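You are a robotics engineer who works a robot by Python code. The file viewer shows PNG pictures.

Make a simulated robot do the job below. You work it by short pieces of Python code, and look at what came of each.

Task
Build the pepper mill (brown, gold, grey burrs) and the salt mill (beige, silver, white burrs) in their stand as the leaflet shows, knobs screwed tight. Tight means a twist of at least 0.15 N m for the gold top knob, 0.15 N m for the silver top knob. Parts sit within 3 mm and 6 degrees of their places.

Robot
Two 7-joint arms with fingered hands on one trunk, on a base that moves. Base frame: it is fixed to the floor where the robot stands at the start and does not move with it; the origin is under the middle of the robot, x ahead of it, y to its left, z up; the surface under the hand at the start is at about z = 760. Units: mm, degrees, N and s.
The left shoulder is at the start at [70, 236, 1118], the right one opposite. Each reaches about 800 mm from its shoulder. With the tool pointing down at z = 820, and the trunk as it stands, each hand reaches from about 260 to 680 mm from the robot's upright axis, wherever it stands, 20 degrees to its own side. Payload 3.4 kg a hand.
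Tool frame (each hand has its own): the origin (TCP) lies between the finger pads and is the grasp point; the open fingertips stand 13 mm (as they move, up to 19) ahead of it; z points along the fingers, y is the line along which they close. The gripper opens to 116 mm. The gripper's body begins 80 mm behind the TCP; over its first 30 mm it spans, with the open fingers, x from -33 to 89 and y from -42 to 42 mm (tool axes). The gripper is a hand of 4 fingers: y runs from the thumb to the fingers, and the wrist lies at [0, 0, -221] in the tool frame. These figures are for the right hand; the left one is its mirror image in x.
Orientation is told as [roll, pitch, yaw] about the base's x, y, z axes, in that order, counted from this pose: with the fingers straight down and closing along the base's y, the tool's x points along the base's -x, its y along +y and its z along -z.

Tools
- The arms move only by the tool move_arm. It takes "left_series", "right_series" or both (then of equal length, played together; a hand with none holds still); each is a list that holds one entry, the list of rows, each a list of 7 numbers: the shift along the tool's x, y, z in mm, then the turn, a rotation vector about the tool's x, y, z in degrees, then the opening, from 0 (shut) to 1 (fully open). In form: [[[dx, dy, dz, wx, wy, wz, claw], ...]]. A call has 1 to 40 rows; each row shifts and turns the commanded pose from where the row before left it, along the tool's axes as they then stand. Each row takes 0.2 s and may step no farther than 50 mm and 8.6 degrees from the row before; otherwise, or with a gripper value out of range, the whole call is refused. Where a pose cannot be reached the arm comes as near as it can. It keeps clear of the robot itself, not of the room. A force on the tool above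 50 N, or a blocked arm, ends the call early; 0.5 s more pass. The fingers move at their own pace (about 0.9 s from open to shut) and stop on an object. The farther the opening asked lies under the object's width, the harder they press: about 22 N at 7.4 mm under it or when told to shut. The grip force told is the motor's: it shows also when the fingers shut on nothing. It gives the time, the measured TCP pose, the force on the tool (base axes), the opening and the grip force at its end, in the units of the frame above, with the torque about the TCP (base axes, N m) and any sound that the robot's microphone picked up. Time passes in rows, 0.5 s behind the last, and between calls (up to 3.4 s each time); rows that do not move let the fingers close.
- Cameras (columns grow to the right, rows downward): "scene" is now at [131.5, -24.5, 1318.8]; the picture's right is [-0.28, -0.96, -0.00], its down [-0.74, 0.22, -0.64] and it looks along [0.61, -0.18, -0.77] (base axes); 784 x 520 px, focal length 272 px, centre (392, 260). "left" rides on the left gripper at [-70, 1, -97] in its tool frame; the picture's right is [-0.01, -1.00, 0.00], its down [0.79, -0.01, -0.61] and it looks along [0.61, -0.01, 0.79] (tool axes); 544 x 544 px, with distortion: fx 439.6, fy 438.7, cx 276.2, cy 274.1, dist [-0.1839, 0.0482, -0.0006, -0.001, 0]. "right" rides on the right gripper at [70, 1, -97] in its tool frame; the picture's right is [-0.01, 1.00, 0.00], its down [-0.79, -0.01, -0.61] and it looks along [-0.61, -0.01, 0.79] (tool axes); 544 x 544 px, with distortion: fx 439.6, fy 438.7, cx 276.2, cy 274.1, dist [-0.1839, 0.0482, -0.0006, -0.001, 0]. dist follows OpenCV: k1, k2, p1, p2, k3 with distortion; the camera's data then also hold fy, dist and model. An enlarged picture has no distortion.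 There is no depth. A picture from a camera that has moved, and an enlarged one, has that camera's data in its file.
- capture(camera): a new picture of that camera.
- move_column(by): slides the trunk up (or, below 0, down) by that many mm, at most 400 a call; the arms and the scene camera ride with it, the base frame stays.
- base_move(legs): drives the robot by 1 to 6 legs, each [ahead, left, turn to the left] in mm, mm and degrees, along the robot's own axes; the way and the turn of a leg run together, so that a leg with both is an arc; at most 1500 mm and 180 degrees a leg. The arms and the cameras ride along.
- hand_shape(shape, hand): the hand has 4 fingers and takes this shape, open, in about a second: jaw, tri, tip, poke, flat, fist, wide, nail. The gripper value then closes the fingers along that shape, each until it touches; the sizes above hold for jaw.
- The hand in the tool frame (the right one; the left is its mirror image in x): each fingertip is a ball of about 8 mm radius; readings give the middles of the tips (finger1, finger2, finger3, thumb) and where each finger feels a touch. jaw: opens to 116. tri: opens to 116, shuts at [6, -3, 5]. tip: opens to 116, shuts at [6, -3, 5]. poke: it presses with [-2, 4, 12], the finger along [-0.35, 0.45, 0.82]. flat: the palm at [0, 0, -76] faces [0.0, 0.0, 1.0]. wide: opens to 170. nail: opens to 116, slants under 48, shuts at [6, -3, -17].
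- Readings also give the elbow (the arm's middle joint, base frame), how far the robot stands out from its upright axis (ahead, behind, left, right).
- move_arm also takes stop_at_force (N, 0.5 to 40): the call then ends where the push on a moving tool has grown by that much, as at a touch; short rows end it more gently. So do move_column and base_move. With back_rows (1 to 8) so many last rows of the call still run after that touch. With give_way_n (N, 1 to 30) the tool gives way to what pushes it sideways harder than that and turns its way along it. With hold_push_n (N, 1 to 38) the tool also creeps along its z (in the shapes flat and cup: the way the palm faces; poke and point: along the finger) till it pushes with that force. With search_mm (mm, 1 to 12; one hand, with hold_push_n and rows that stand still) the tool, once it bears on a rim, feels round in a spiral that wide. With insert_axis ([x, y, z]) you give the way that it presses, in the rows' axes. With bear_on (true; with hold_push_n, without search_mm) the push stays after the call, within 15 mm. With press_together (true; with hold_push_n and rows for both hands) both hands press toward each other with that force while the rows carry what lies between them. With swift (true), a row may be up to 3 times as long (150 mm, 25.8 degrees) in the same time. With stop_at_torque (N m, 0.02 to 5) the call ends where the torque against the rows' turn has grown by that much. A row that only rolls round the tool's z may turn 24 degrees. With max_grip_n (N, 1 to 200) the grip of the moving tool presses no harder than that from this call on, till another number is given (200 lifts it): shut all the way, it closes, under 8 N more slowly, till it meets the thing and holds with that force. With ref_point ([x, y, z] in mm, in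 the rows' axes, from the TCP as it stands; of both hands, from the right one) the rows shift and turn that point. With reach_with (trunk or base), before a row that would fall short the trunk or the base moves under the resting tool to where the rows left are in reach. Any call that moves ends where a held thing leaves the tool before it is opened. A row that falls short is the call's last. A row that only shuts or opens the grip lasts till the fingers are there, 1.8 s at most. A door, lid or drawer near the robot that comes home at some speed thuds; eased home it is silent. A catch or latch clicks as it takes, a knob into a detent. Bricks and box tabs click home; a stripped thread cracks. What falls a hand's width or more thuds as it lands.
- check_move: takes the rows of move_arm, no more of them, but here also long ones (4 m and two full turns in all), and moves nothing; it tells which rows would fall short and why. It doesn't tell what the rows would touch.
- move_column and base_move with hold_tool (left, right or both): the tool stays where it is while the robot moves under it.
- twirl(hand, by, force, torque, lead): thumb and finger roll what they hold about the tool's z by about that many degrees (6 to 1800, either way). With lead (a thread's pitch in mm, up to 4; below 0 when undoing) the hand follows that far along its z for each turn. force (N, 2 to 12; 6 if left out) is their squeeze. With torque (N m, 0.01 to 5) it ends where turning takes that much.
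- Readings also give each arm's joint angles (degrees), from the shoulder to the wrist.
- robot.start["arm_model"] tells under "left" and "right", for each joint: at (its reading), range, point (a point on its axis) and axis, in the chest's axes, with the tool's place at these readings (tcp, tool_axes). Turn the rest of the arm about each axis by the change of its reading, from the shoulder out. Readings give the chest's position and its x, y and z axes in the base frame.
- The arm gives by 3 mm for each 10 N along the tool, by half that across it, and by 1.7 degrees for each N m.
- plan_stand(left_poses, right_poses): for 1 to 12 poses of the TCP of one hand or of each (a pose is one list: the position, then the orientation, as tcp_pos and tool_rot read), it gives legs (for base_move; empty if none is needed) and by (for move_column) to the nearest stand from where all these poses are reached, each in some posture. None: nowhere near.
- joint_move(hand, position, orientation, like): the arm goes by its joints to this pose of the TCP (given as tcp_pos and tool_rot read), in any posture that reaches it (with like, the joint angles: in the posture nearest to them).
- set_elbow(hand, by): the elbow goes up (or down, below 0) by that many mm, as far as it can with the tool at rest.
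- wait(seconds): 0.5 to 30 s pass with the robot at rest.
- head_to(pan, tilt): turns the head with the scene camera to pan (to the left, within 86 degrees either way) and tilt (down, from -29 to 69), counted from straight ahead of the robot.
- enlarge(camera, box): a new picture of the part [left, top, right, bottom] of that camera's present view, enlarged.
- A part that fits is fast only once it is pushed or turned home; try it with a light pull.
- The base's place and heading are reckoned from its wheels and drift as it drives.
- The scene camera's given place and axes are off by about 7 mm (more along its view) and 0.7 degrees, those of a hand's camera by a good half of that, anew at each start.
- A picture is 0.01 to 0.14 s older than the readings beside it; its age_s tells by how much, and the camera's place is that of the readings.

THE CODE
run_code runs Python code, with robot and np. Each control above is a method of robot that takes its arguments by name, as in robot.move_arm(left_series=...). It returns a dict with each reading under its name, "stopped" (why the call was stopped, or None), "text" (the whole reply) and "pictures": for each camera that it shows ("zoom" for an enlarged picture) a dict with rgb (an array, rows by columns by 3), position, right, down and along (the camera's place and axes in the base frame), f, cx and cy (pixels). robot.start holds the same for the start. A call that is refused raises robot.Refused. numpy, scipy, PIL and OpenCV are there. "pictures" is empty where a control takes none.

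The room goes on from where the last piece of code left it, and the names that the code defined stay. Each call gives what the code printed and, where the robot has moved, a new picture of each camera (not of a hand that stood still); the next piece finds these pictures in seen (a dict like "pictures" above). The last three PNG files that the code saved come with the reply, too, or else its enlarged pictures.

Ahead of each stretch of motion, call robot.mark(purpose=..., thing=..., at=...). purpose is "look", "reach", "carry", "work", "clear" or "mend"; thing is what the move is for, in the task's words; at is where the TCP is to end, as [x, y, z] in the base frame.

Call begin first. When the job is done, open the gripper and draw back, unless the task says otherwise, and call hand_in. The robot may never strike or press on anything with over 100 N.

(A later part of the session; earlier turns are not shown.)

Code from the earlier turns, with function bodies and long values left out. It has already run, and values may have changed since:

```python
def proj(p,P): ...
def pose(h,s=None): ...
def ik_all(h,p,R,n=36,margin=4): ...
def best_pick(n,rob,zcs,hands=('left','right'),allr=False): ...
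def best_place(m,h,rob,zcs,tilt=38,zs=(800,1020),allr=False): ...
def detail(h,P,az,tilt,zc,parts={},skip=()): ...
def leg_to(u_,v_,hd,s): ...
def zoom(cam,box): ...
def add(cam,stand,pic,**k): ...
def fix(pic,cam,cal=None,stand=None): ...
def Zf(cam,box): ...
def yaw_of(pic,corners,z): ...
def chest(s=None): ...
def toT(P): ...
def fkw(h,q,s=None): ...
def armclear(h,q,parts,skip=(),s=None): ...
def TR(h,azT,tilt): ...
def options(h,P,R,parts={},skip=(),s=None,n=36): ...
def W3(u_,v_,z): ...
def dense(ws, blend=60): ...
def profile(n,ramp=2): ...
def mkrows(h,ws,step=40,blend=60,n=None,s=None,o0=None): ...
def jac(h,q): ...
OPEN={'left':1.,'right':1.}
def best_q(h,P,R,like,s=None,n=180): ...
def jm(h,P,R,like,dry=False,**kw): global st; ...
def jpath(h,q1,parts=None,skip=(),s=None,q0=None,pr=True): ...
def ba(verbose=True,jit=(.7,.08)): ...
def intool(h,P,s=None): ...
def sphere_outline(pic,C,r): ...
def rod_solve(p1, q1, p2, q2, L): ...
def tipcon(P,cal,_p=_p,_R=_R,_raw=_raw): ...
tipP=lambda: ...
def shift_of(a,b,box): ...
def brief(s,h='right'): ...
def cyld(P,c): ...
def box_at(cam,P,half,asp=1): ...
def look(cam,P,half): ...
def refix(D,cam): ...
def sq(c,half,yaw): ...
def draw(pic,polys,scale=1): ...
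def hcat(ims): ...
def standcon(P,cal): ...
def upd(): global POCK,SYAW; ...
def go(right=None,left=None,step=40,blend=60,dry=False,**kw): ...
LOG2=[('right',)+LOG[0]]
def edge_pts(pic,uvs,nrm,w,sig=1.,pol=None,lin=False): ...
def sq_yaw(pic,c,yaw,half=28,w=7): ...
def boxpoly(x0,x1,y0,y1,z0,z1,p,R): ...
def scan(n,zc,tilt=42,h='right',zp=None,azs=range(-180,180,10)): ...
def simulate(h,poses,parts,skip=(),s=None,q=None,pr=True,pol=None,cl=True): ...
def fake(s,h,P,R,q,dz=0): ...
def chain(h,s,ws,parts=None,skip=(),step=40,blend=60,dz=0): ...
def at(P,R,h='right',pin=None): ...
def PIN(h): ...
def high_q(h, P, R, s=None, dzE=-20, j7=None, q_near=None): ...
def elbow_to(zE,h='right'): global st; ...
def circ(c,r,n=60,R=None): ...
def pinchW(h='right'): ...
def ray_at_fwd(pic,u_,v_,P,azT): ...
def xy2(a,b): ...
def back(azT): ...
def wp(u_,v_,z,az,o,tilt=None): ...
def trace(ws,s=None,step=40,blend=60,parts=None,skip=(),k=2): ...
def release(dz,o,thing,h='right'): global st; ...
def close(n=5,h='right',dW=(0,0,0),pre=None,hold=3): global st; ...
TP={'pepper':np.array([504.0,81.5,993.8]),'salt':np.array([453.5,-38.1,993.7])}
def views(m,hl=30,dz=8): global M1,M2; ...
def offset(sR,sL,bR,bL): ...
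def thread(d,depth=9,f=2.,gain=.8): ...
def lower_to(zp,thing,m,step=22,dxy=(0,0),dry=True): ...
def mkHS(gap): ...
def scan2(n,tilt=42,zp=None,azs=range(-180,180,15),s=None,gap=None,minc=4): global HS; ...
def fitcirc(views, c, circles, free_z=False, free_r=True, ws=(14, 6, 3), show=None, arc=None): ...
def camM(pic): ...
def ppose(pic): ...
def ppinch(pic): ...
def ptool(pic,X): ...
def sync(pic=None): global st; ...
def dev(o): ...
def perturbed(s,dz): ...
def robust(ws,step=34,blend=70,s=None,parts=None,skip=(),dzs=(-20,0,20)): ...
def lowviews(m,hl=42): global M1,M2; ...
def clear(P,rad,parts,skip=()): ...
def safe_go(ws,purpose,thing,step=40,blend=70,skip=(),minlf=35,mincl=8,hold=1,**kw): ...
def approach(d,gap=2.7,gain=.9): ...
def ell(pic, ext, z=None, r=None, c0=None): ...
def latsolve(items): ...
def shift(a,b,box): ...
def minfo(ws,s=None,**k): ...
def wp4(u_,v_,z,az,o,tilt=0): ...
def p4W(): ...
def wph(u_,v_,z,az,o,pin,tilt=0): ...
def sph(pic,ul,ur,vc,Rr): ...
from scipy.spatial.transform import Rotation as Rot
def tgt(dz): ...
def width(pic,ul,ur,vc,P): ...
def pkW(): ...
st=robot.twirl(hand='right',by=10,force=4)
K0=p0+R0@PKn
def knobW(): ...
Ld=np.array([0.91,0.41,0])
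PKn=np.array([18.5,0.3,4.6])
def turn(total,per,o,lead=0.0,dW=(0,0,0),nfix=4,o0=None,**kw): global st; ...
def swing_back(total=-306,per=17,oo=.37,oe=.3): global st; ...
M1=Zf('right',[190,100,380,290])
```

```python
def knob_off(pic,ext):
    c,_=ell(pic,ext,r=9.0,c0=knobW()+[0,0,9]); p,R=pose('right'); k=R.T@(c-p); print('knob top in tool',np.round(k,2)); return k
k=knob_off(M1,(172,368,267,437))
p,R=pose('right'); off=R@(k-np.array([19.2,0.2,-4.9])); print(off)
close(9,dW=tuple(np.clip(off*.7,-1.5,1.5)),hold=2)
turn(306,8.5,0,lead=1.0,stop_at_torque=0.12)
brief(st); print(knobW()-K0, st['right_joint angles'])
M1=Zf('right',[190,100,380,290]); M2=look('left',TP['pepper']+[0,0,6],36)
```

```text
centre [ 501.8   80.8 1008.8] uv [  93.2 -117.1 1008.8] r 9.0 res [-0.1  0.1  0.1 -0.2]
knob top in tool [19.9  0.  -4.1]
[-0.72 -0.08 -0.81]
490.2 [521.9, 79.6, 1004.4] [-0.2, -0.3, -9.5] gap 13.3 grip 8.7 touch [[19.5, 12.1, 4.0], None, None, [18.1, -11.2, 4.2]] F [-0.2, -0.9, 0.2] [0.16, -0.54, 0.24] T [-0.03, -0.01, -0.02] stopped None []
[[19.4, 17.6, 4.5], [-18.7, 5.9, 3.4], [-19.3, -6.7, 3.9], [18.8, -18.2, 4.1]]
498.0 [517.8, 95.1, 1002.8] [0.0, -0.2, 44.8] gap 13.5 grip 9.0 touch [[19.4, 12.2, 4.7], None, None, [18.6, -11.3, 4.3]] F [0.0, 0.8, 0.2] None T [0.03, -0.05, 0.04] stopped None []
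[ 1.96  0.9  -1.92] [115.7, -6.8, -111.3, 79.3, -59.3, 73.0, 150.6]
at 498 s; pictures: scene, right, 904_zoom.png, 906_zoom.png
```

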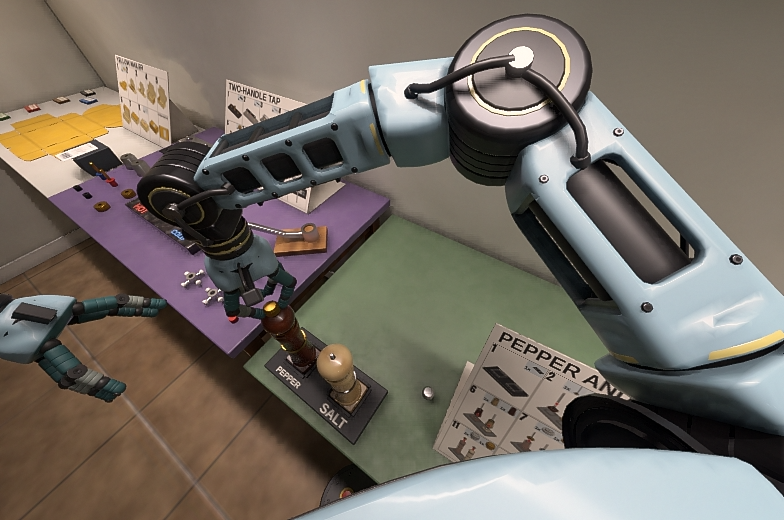

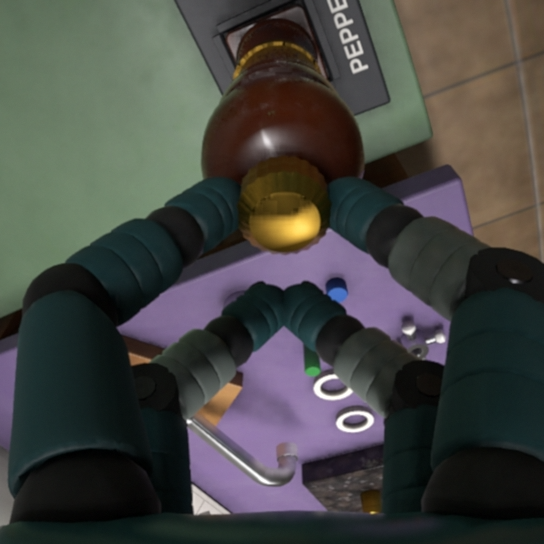

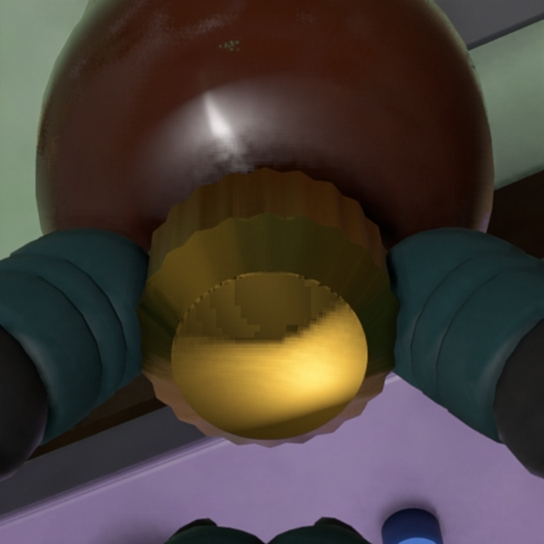

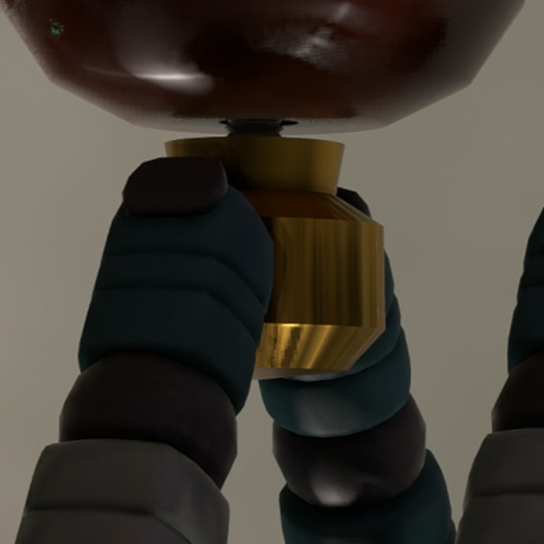

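```python
def touch_ok():
    t=st.get('right_touch')
    return t is not None and t[0] is not None and t[3] is not None and all(16.5<t[i][0]<21.5 and 2<t[i][2]<7.5 for i in (0,3))
swing_back()
close(9,dW=(0,0,-0.4),hold=2)
if touch_ok():
    turn(306,8.5,0,lead=1.0,stop_at_torque=0.12)
brief(st); print(knobW()-K0, st['right_joint angles'])
M1=Zf('right',[190,100,380,290]); M2=look('left',TP['pepper']+[0,0,6],36)
```

```text
505.5 [521.1, 79.8, 1004.6] [0.1, 0.2, -9.5] gap 14.4 grip 9.1 touch [[18.5, 12.0, 4.7], None, None, [18.0, -12.1, 4.0]] F [0.5, 0.4, -0.1] [-0.2, -0.81, 0.35] T [-0.04, -0.03, -0.02] stopped None []
[[18.7, 17.9, 3.8], [-19.6, 5.4, 4.1], [-18.7, -6.2, 3.7], [18.7, -18.1, 4.1]]
513.3 [517.0, 95.9, 1004.5] [0.1, 0.1, 44.6] gap 13.6 grip 8.6 touch [[19.1, 13.8, 4.0], None, None, [19.5, -11.8, 4.5]] F [0.3, -0.1, -0.5] None T [0.03, 0.03, 0.05] stopped None []
[ 1.1   1.74 -0.13] [115.2, -6.7, -111.1, 78.9, -59.5, 73.4, 150.5]
at 513 s; pictures: scene, 911_zoom.png, 913_zoom.png
```

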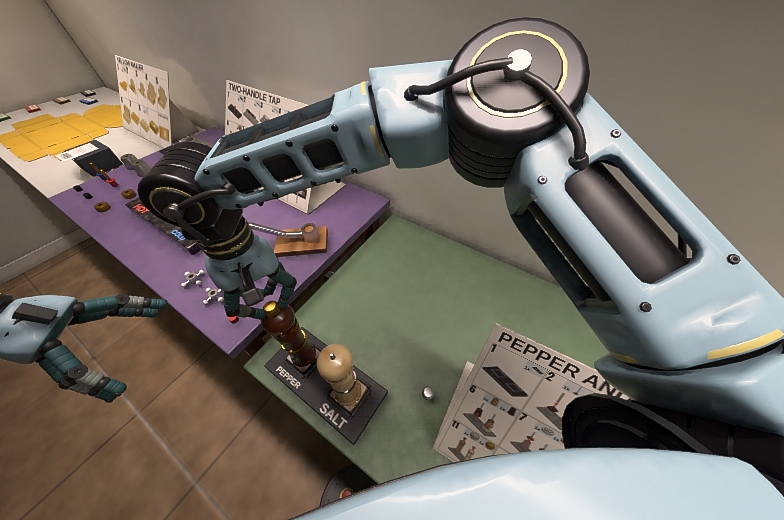

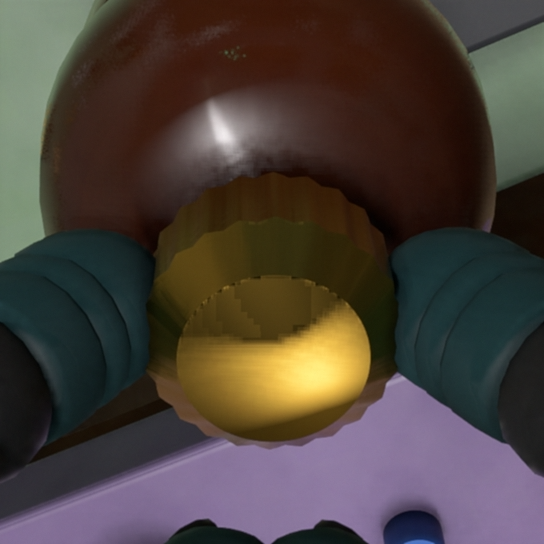

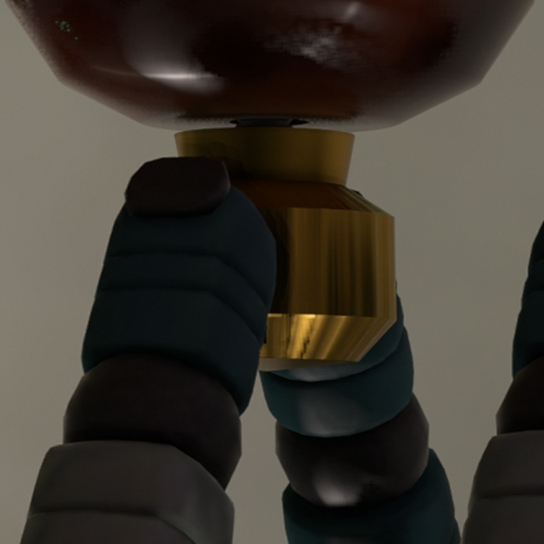

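```python
swing_back()
close(9,dW=(0,0,-1.0),hold=2)
if touch_ok():
    turn(306,8.5,0,lead=1.0,stop_at_torque=0.1)
brief(st); print(knobW()-K0, st['right_joint angles'])
M1=Zf('right',[190,100,380,290]); M2=look('left',TP['pepper']+[0,0,6],36)
```

```text
520.5 [523.0, 80.2, 1002.3] [0.1, 0.0, -9.3] gap 15.1 grip 9.1 touch [[19.3, 13.4, 4.2], None, None, [18.2, -12.2, 4.3]] F [-0.3, 0.9, 0.0] [-0.51, -0.38, 0.62] T [-0.04, -0.03, 0.01] stopped None []
[[18.9, 19.7, 3.8], [-19.6, 6.7, 4.5], [-19.0, -6.9, 4.1], [18.9, -17.6, 4.1]]
528.4 [517.6, 95.9, 1003.5] [-0.1, 0.1, 45.0] gap 13.8 grip 9.4 touch [[18.9, 13.7, 4.1], None, None, [18.8, -11.5, 4.6]] F [-0.1, -0.1, -0.3] None T [0.01, -0.01, 0.03] stopped None []
[ 1.8   1.63 -1.13] [114.4, -6.6, -110.6, 78.9, -60.6, 73.7, 150.7]
at 528 s; pictures: scene, 918_zoom.png, 920_zoom.png
```

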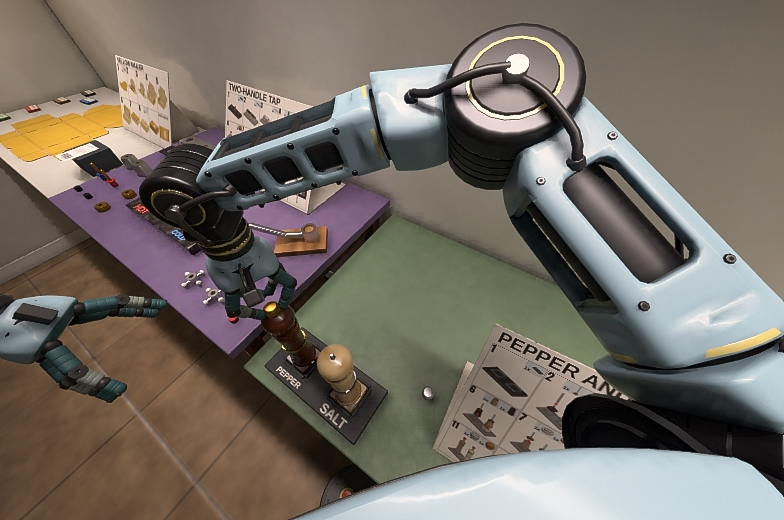

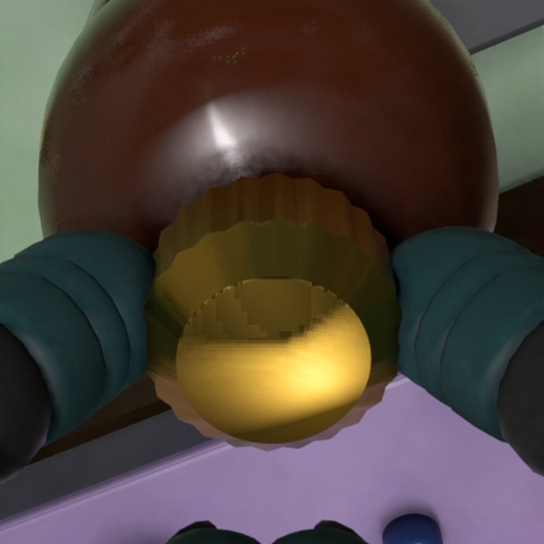

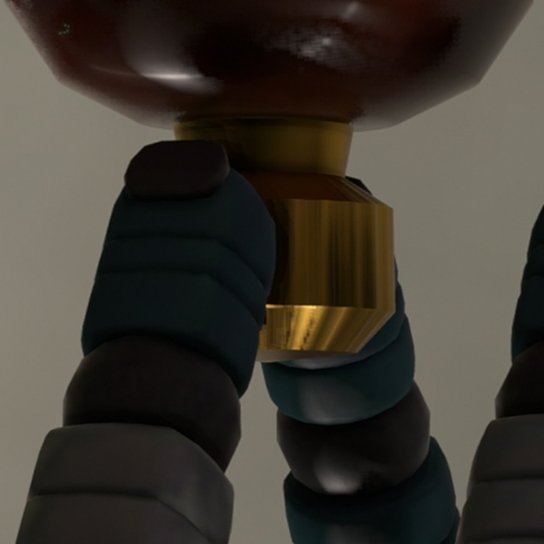

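```python
swing_back(total=-238)
close(12,dW=(0,0,0),hold=2)
if touch_ok():
    turn(230,7,0,lead=0.5,stop_at_torque=0.09)
brief(st); print(knobW()-K0, st['right_joint angles'], st['right_fingertips'])
M1=Zf('right',[190,100,380,290]); M2=look('left',TP['pepper']+[0,0,6],36); LB=look('left',[503.5,81.5,793],56)
```

```text
535.0 [508.0, 65.0, 1003.3] [-0.1, 0.1, -77.5] gap 13.5 grip 2.3 touch [[18.7, 11.7, 5.1], None, None, [18.7, -12.5, 4.2]] F [1.7, 0.0, 1.0] [-0.04, 0.22, -0.03] T [-0.05, -0.02, -0.02] stopped None []
[[18.9, 19.2, 4.5], [-19.8, 5.5, 5.0], [-19.0, -6.8, 5.2], [19.2, -18.8, 4.4]]
542.2 [515.0, 97.4, 1003.6] [0.1, 0.1, 52.8] gap 13.0 grip 11.6 touch [[17.6, 12.0, 3.7], None, None, [19.3, -12.1, 3.6]] F [0.1, -1.1, 0.0] None T [-0.02, 0.01, 0.02] stopped None []
[ 1.05  1.46 -1.03] [113.3, -6.5, -109.2, 78.6, -62.0, 74.8, 143.3] [[18.6, 17.6, 3.8], [-18.2, 4.6, 4.4], [-19.0, -6.4, 5.2], [18.7, -16.7, 3.6]]
at 542 s; pictures: scene, right, 925_zoom.png, 927_zoom.png, 929_zoom.png
```

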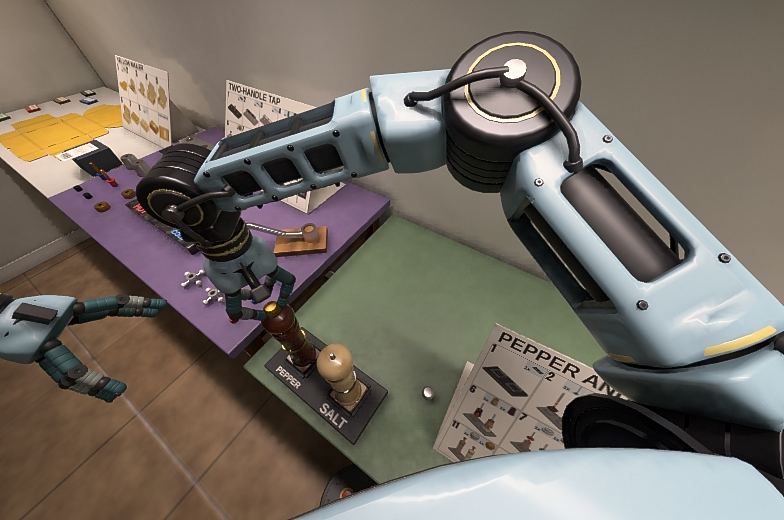

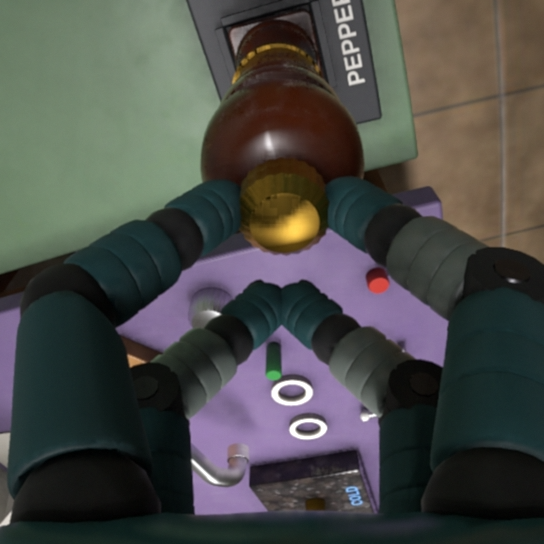

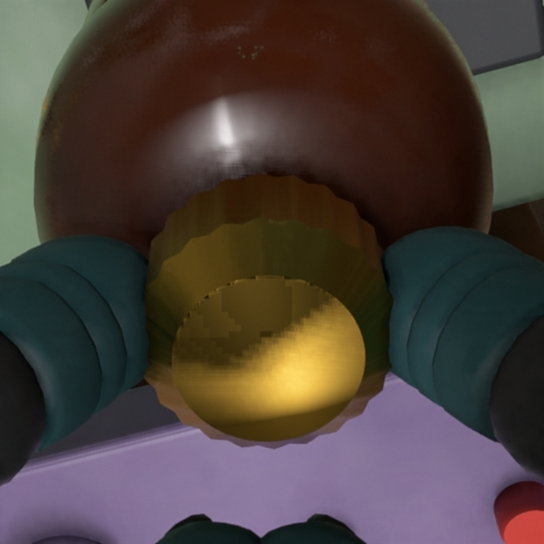

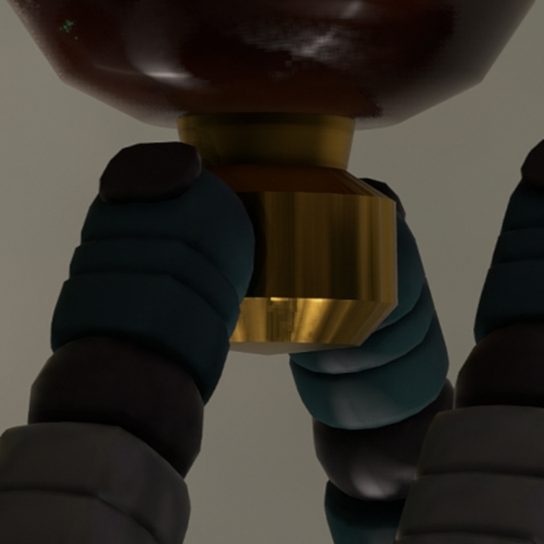

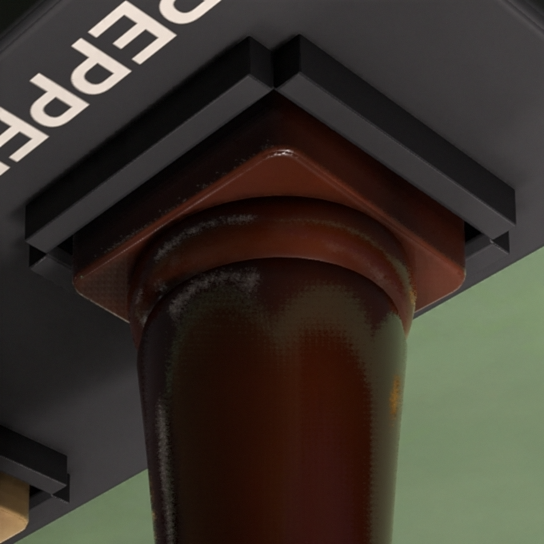

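```python
swing_back(total=-289)
close(12,dW=(0,0,0),hold=3)
if touch_ok():
    turn(287,7,0,lead=0.3,stop_at_torque=0.09) if False else turn(280,7,0,lead=0.3,stop_at_torque=0.09)
brief(st); print(knobW()-K0, st['right_joint angles'], st['right_fingertips'])
M1=Zf('right',[190,100,380,290]); M2=look('left',TP['pepper']+[0,0,6],36); LB=look('left',[503.5,81.5,793],56)
```

```text
549.3 [521.5, 76.5, 1003.6] [-0.1, -0.1, -18.6] gap 13.2 grip 12.4 touch [[17.2, 12.0, 4.7], None, None, [17.3, -12.7, 4.5]] F [-0.3, 0.0, -0.1] [-0.07, -0.02, 0.21] T [0.0, 0.02, 0.0] stopped None []
[[18.5, 17.4, 5.2], [-18.7, 5.4, 3.7], [-19.0, -5.7, 3.8], [17.8, -18.1, 4.5]]
552.9 [497.1, 65.2, 1003.1] [0.2, -0.2, -110.5] gap 13.1 grip 12.2 touch [[18.3, 13.3, 5.2], None, None, [18.2, -11.2, 3.9]] F [0.5, -0.2, -0.1] None T [-0.02, 0.0, 0.09] stopped stopped in row 14 (right hand): the torque grew by the amount asked; the commanded pose is now the measured one ['stopped in row 14 (right hand): the torque grew by the amount asked; the commanded pose is now the measured one']
[ 1.36  1.02 -1.62] [101.1, 1.4, -94.9, 90.2, -79.0, 85.5, -42.9] [[18.5, 17.4, 5.2], [-18.7, 5.4, 3.7], [-19.0, -5.7, 3.8], [17.6, -16.9, 4.1]]
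at 553 s; pictures: scene, right, 934_zoom.png, 936_zoom.png, 938_zoom.png
```

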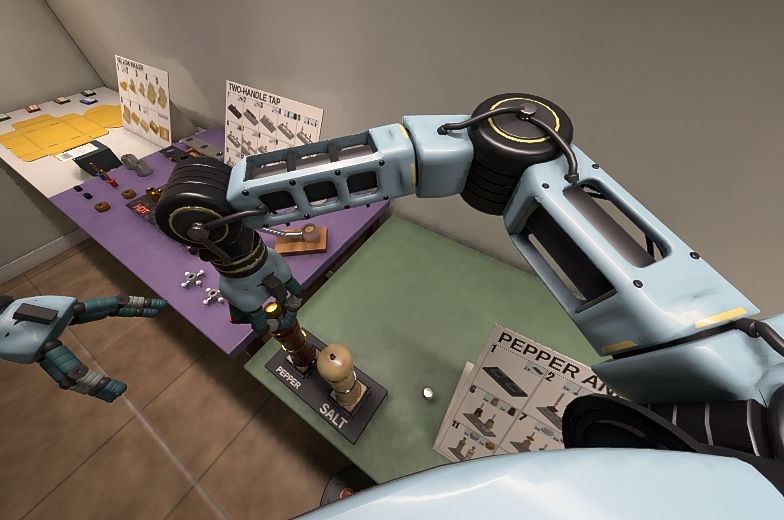

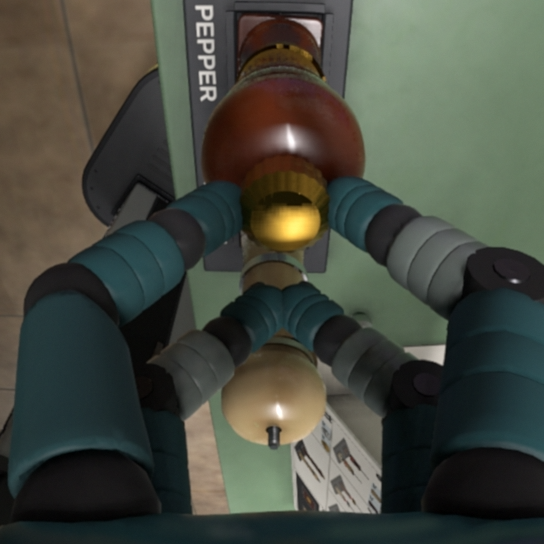

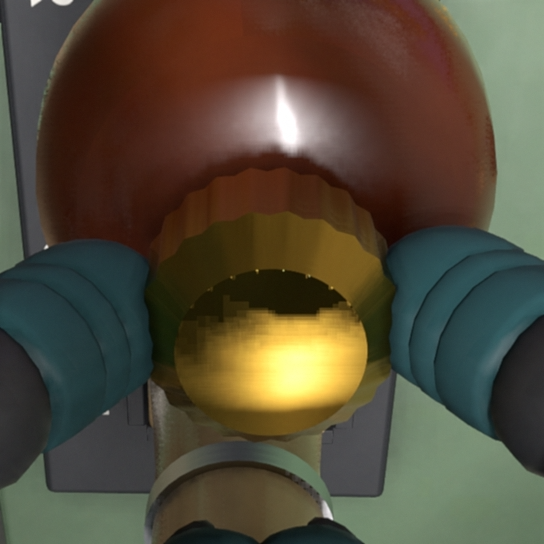

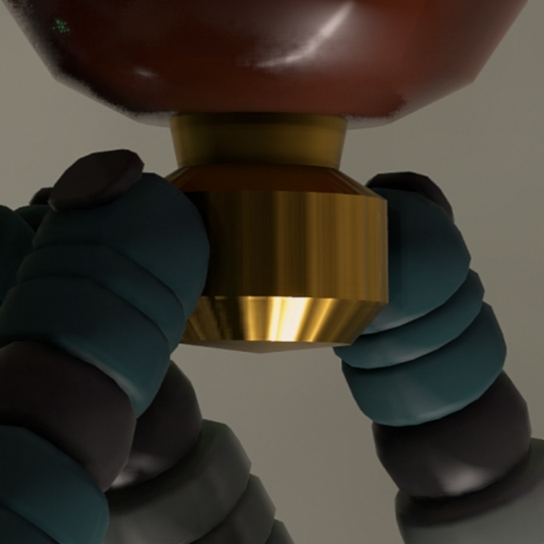

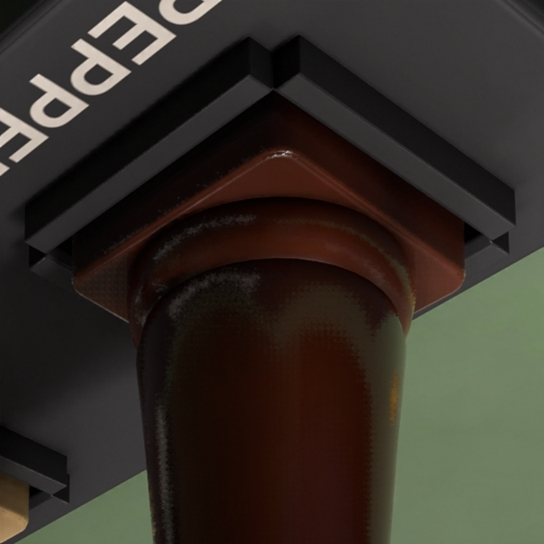

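```python
turn(90,3,0,stop_at_torque=0.12,max_grip_n=15)
brief(st); print(st['right_joint angles'], st['right_fingertips'])
Ts=[robot.capture(camera='right') for _ in range(1)]
print([k for k in Ts[0].keys()])
M1=Zf('right',[190,100,380,290]); M2=look('left',TP['pepper']+[0,0,6],36); LB=look('left',[503.5,81.5,793],56)
```

```text
560.2 [486.8, 88.5, 1003.0] [0.2, -0.2, 159.4] gap 0.1 grip 7.0 touch None F [1.1, -0.2, 0.4] None T [-0.03, 0.01, 0.01] stopped None []
[104.9, -4.6, -98.8, 83.4, -73.9, 82.1, 45.2] [[18.7, 4.9, 4.7], [-19.1, 6.6, 5.4], [-18.3, -4.9, 4.7], [19.2, -6.6, 4.5]]
['stopped', 'text', 'taken', 'pictures']
at 560 s; pictures: scene, right, 942_zoom.png, 944_zoom.png, 946_zoom.png
```

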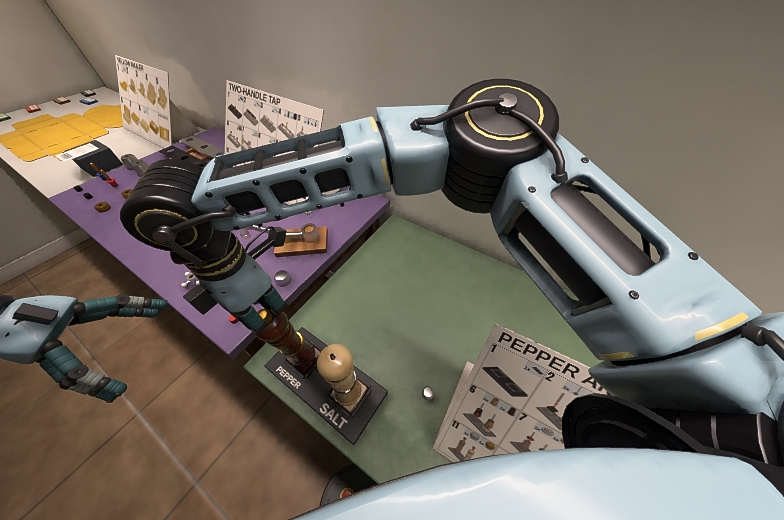

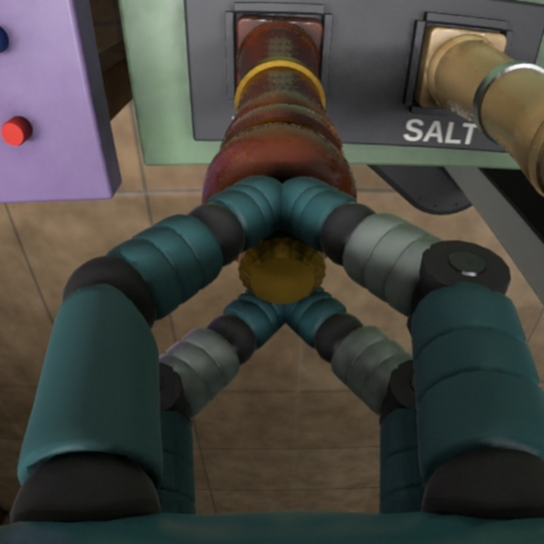

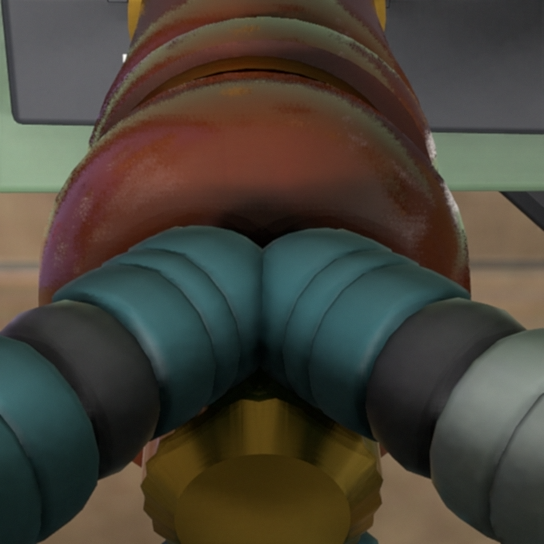

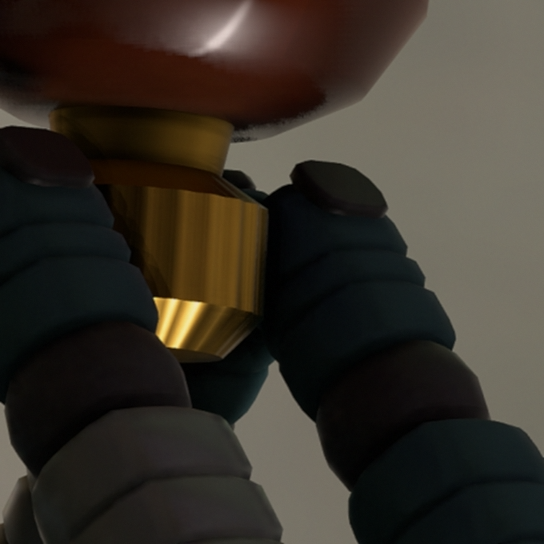

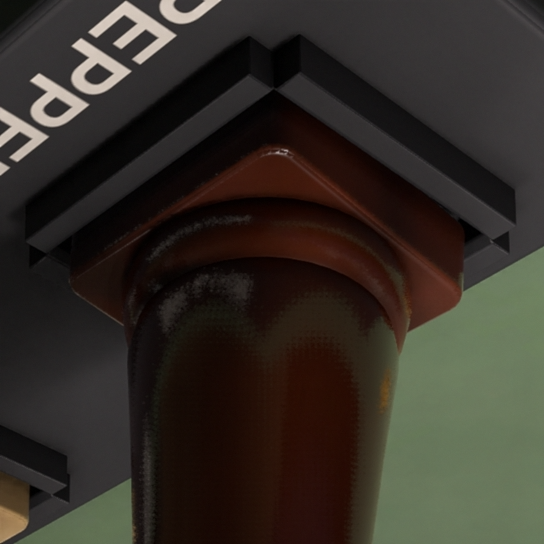

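```python
print(st['text'])
a=look('left',[503.5,81.5,900],130)
b=Zf('right',[100,50,450,400])
c=look('left',[503.5,81.5,793],56)
```

```text
clock: 560.2
left_tcp_pos: [407.0, 267.7, 984.5]
left_tool_rot: [-0.2, 40.2, 107.6]
left_wrist_force: [-0.5, 0.2, -0.3]
left_wrist_torque: [0.0, -0.01, 0.04]
left_finger_gap: 115.9
left_grasp_force: 0.1
left_shape: tip
left_fingertips: [[-19.2, 65.9, 5.2], [19.2, 66.0, 4.9], [18.5, -66.5, 4.7], [-18.9, -65.5, 5.2]]
left_joint angles: [79.8, 84.0, -85.5, 100.2, -51.9, 82.3, 0.3]
left_elbow: [73.6, 309.6, 1186.7]
right_tcp_pos: [486.8, 88.5, 1003.0]
right_tool_rot: [0.2, -0.2, 159.4]
right_wrist_force: [1.1, -0.2, 0.4]
right_wrist_torque: [-0.03, 0.01, 0.01]
right_finger_gap: 0.1
right_grasp_force: 7.0
right_shape: tip
right_fingertips: [[18.7, 4.9, 4.7], [-19.1, 6.6, 5.4], [-18.3, -4.9, 4.7], [19.2, -6.6, 4.5]]
right_joint angles: [104.9, -4.6, -98.8, 83.4, -73.9, 82.1, 45.2]
right_elbow: [584.8, -199.6, 1261.1]
right joints allow a turn about the tool's z of: [140.0, -210.0]
trunk travel left (down, up): [-701.0, 239.0]
robot x, y, heading: [202.1, -195.6, 28.8]
stands out: [477.0, 263.0, 565.0, 291.0]
chest position: [207.6, -193.6, 1194.8]
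chest axes: [[0.8763, 0.4818, -0.0025], [-0.4819, 0.8763, -0.0019], [0.0013, 0.0029, 1.0]]
head pan, tilt: [-16.5, 50.4]
at 560 s; pictures: 949_zoom.png, 950_zoom.png, 952_zoom.png
```

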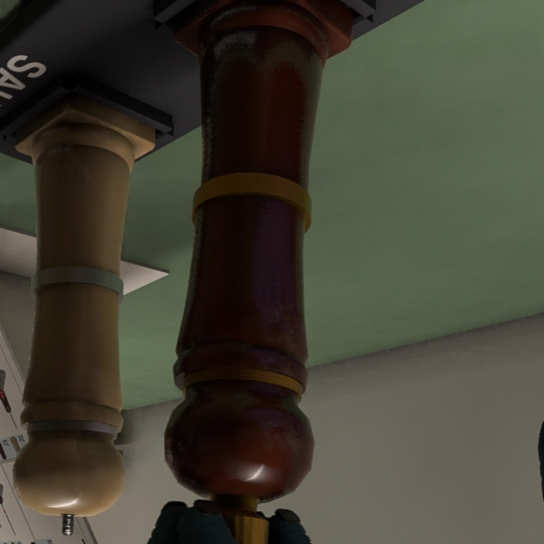

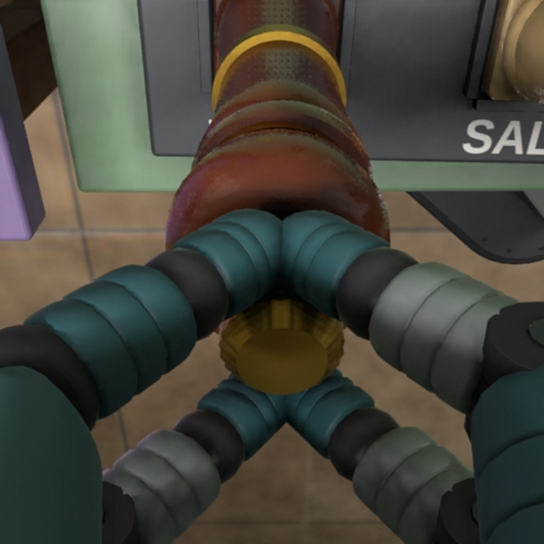

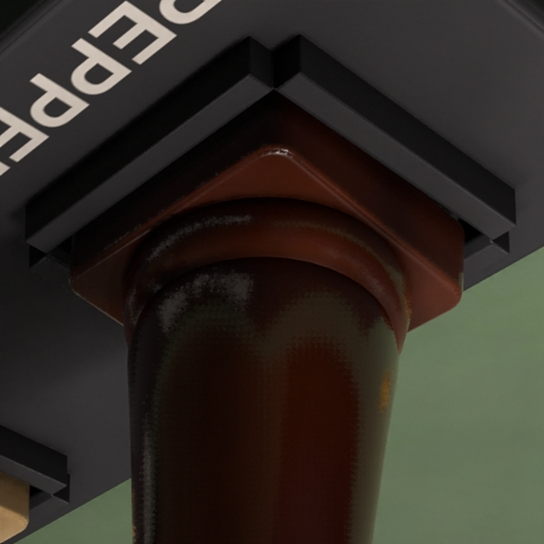

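```python
for h,s0,ps,s1 in LOG2[-6:]:
    print(h,s1['clock'],s1['right_tcp_pos'],s1['right_finger_gap'],s1['right_grasp_force'],s1.get('right_touch'),s1['right_fingertips'])
print([k for k in st.keys()])
b=Zf('right',[200,220,360,380])
```

```text
right 445.0 [506.6, 81.7, 1019.1] 35.9 5.5 [[15.9, 21.1, 3.7], [-16.2, 22.9, 5.2], [-16.5, -21.2, 4.4], [16.4, -19.9, 4.6]] [[18.7, 24.4, 3.5], [-19.2, 28.5, 4.7], [-18.8, -26.2, 5.3], [19.4, -23.5, 3.8]]
right 454.7 [620.2, 29.9, 801.2] 41.7 0.1 None [[19.0, 28.6, 5.8], [-18.5, 27.8, 3.8], [-18.7, -28.8, 4.6], [18.7, -29.0, 4.0]]
right 456.5 [623.0, 30.1, 777.6] 35.2 0.0 None [[18.9, 25.1, 4.5], [-19.1, 25.7, 3.5], [-18.8, -25.4, 5.3], [18.7, -25.7, 4.3]]
right 463.4 [525.6, 77.7, 1020.4] 13.0 5.8 [[18.5, 11.7, 3.8], None, None, [18.8, -11.4, 4.4]] [[18.7, 18.7, 4.2], [-19.4, 6.5, 5.2], [-18.7, -5.1, 5.5], [19.7, -18.0, 3.8]]
right 464.7 [522.2, 78.0, 1013.8] 13.0 6.3 [[18.8, 11.3, 3.9], None, None, [19.0, -12.1, 4.5]] [[18.7, 18.7, 4.2], [-19.4, 6.5, 5.2], [-18.7, -5.1, 5.5], [19.7, -18.0, 3.8]]
right 466.9 [522.3, 78.2, 1005.1] 12.9 6.4 [[18.9, 11.9, 3.8], None, None, [19.2, -12.2, 3.9]] [[18.7, 18.7, 4.2], [-19.4, 6.5, 5.2], [-18.7, -5.1, 5.5], [19.7, -18.0, 3.8]]
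['stopped', 'text', 'clock', 'left_tcp_pos', 'left_tool_rot', 'left_wrist_force', 'left_wrist_torque', 'left_finger_gap', 'left_grasp_force', 'left_shape', 'left_fingertips', 'left_joint angles', 'left_elbow', 'right_tcp_pos', 'right_tool_rot', 'right_wrist_force', 'right_wrist_torque', 'right_finger_gap', 'right_grasp_force', 'right_shape', 'right_fingertips', 'right_joint angles', 'right_elbow', "right joints allow a turn about the tool's z of", 'trunk travel left (down, up)', 'robot x, y, heading', 'stands out', 'chest position', 'chest axes', 'head pan, tilt', 'pictures']
at 560 s; pictures: 953_zoom.png
```

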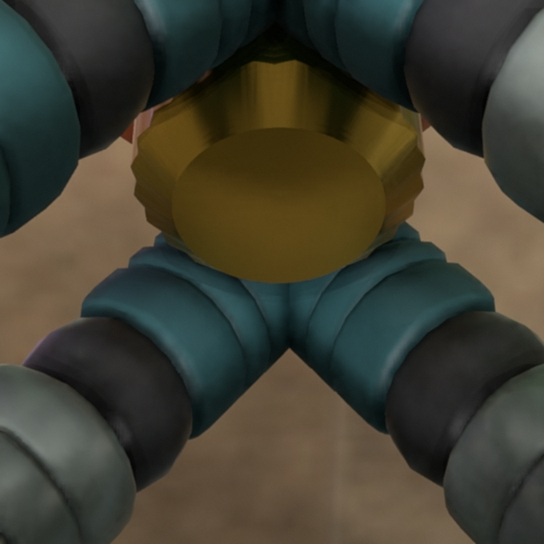

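```python
p,R=pose('right')
c,_=ell(b,(172,386,127,284),r=9.0,c0=p+[0,0,6])
print('knob top in tool',np.round(R.T@(c-p),2))
print('K0',K0,'to go (tool)',np.round(R.T@(np.array(K0)-c),2))
```

```text
centre [ 482.9   90.9 1004.8] uv [  72.  -114.2 1004.8] r 9.0 res [ 2.5 -2.5 -3.   3.3]
knob top in tool [-4.49 -0.9  -1.79]
K0 [ 502.51   81.39 1000.06] to go (tool) [21.71  2.02  4.67]
at 560 s; pictures: none, as the robot has not moved
```

```python
p,R=pose('right')
d=R.T@(np.array([K0[0],K0[1],p[2]])-p)
print(d)
robot.mark(purpose='mend',thing='pepper mill',at=[float(K0[0]),float(K0[1]),float(p[2])])
w=np.array([1,2,2.5,2.5,2.5,2.5,2,1.5,1]);w=w/w.sum()
rows=[[*map(float,d*k),0,0,0,0.] for k in w]
st=robot.move_arm(right_series=[rows],stop_at_force=5)
brief(st);print(st['right_fingertips'])
a=look('left',[503.5,81.5,900],130)
b=Zf('right',[200,220,360,380])
c=look('left',[503.5,81.5,793],56)
```

```text
[17.21  1.13 -0.06]
562.4 [503.4, 81.5, 1002.8] [0.2, -0.2, 159.4] gap 0.1 grip 6.7 touch None F [0.7, -0.2, -0.3] None T [0.01, 0.0, -0.02] stopped None []
[[18.7, 4.9, 4.7], [-19.1, 6.6, 5.4], [-18.3, -4.9, 4.7], [19.2, -6.6, 4.5]]
at 562 s; pictures: scene, right, 956_zoom.png, 957_zoom.png, 959_zoom.png
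```

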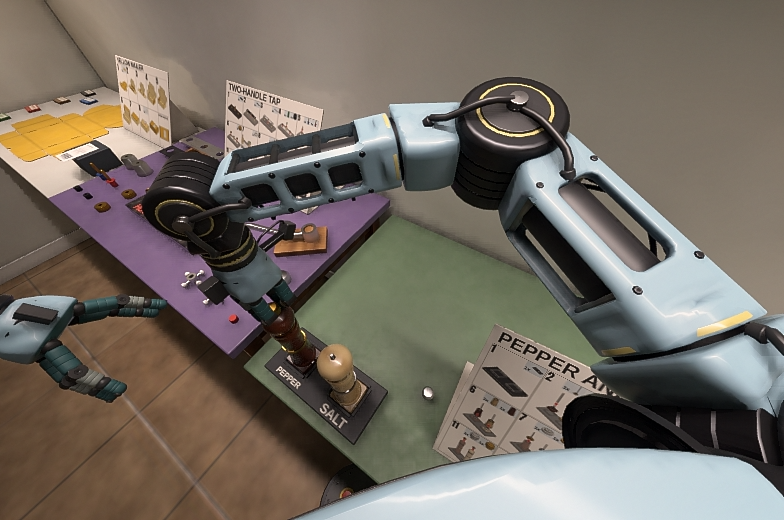

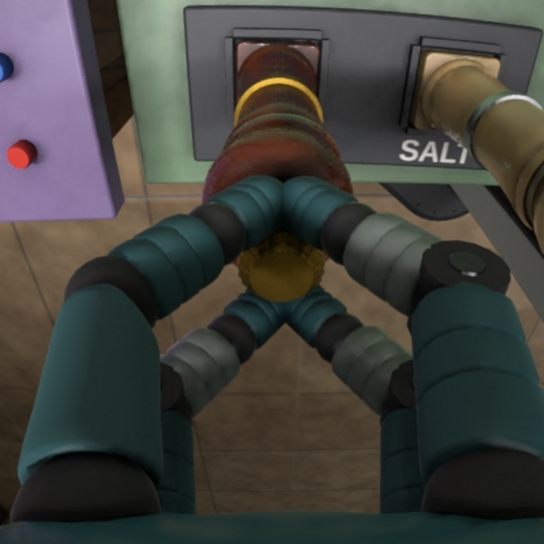

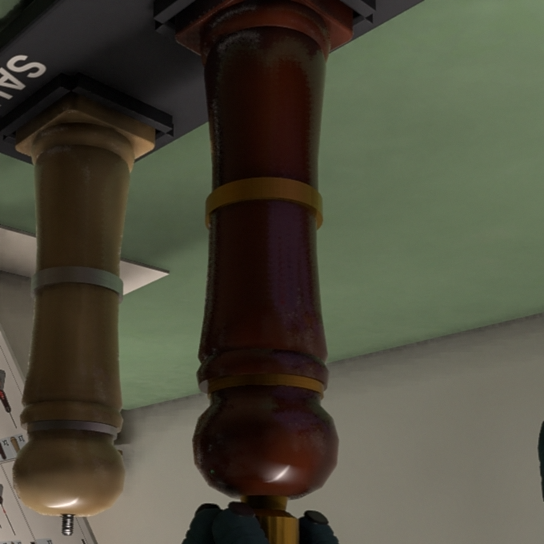

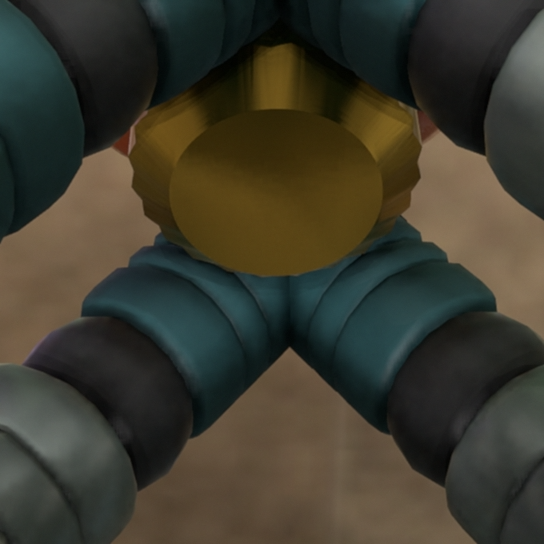

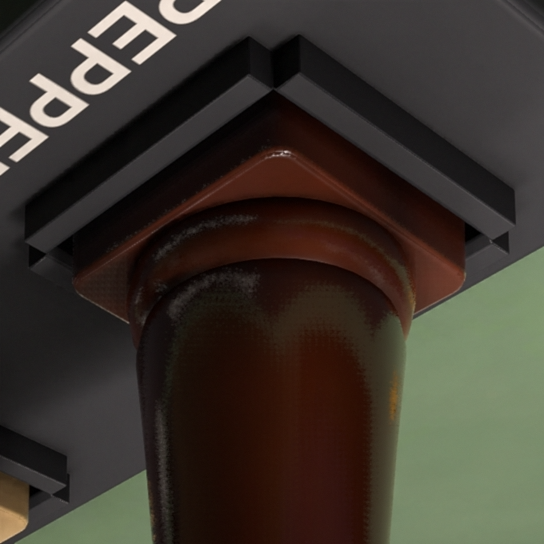

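```python
p,R=pose('right')
c,_=ell(b,(170,383,109,276),r=9.0,c0=p+[0,0,6])
k=R.T@(c-p);print('knob top in tool',np.round(k,2))
robot.mark(purpose='mend',thing='gold top knob',at=list(map(float,p+R@[-19,0,0])))
dx=-19.0
rows=[[0,0,0,0,0,0,.34],[dx*.25,0,0,0,0,0,.34],[dx*.45,0,0,0,0,0,.32],[dx*.3,0,0,0,0,0,.3]]
st=robot.move_arm(right_series=[rows]);OPEN['right']=.3
brief(st);print(st['right_fingertips'])
b=Zf('right',[190,100,380,290])
a=look('left',TP['pepper']+np.array([0,0,6]),36) if 'pepper' in TP else print(TP)
```

```text
centre [ 502.1   82.6 1005.7] uv [  92.8 -115.4 1005.7] r 9.0 res [ 0.1 -0.1 -0.1  0.1]
knob top in tool [-1.65 -0.52 -2.88]
564.5 [484.8, 88.0, 1002.3] [0.3, -0.1, 159.4] gap 35.2 grip 0.0 touch None F [0.6, 0.2, -0.3] None T [-0.01, 0.01, 0.02] stopped None []
[[17.8, 25.7, 4.9], [-19.2, 25.1, 4.2], [-19.6, -25.0, 5.4], [18.4, -24.9, 3.7]]
at 565 s; pictures: scene, right, 962_zoom.png, 964_zoom.png
```

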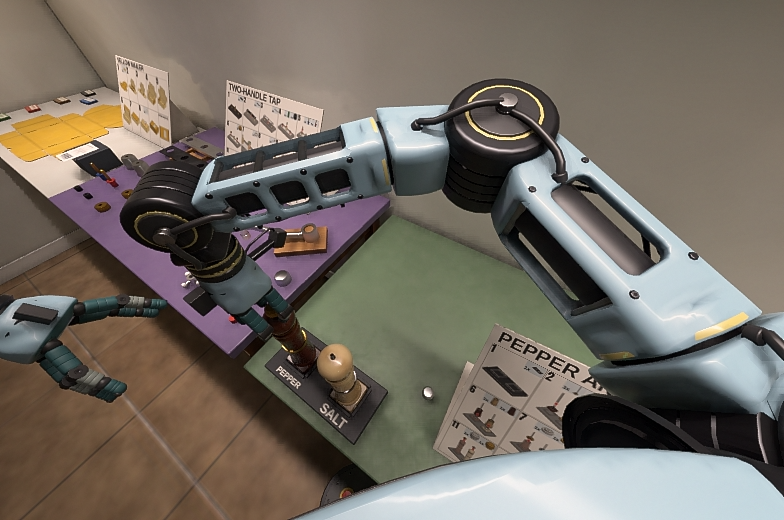

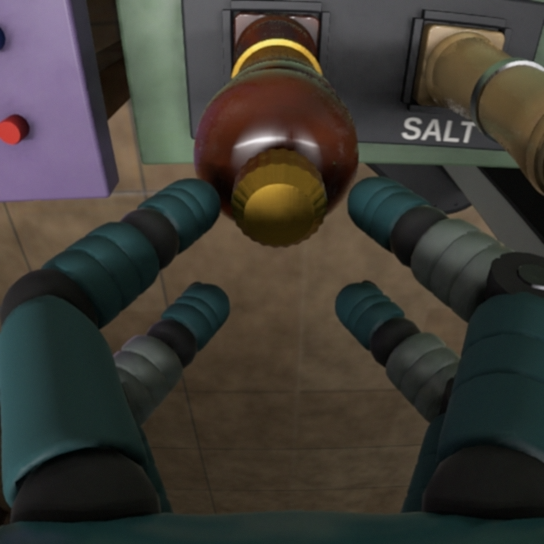

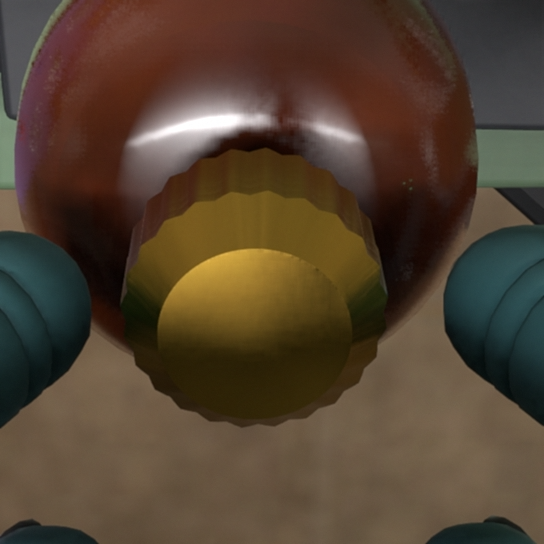

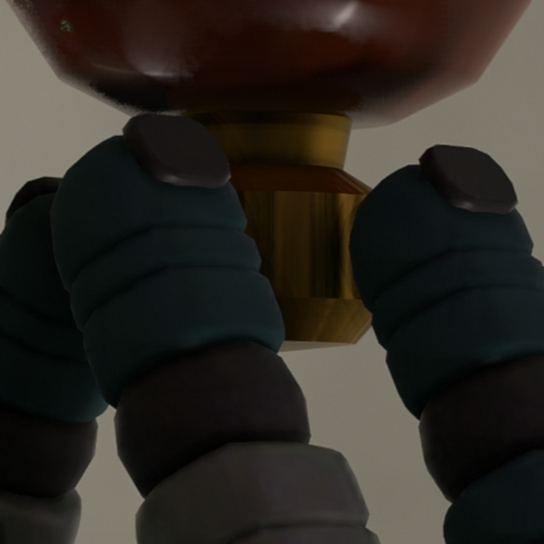

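```python
k=knob_off(b,(157.5,353,248,419))
p,R=pose('right'); print(p+R@k)
```

```text
centre [ 503.7   81.9 1006.7] uv [  94.6 -115.4 1006.7] r 9.0 res [ 0. -0. -0.  0.]
knob top in tool [19.81 -0.94 -4.42]
[ 503.69   81.93 1006.68]
at 565 s; pictures: none, as the robot has not moved
```

```python
from PIL import Image, ImageDraw
p,R=pose('right')
b2=Zf('right',[140,90,430,380])
im=Image.fromarray(b2['rgb']).resize((1088,1088),Image.BICUBIC);d=ImageDraw.Draw(im)
for t in [(19,25.3,4.7),(19,-25.0,4.7),(-19,25.3,4.7),(-19,-25,4.7)]:
    P=p+R@np.array(t);q=np.array(proj(b2,P))*2+.5;dep=(P-b2['position'])@b2['along'];rr=b2['f']*8/dep*2
    d.ellipse([q[0]-rr,q[1]-rr,q[0]+rr,q[1]+rr],outline=(255,255,0));d.ellipse([q[0]-3,q[1]-3,q[0]+3,q[1]+3],fill=(255,0,0))
P=p+R@np.array([k[0],k[1],4.7]);q=np.array(proj(b2,P))*2;d.ellipse([q[0]-3,q[1]-3,q[0]+3,q[1]+3],fill=(0,255,255))
im.save('ov.png')
```

```text
at 565 s; pictures: ov.png
```

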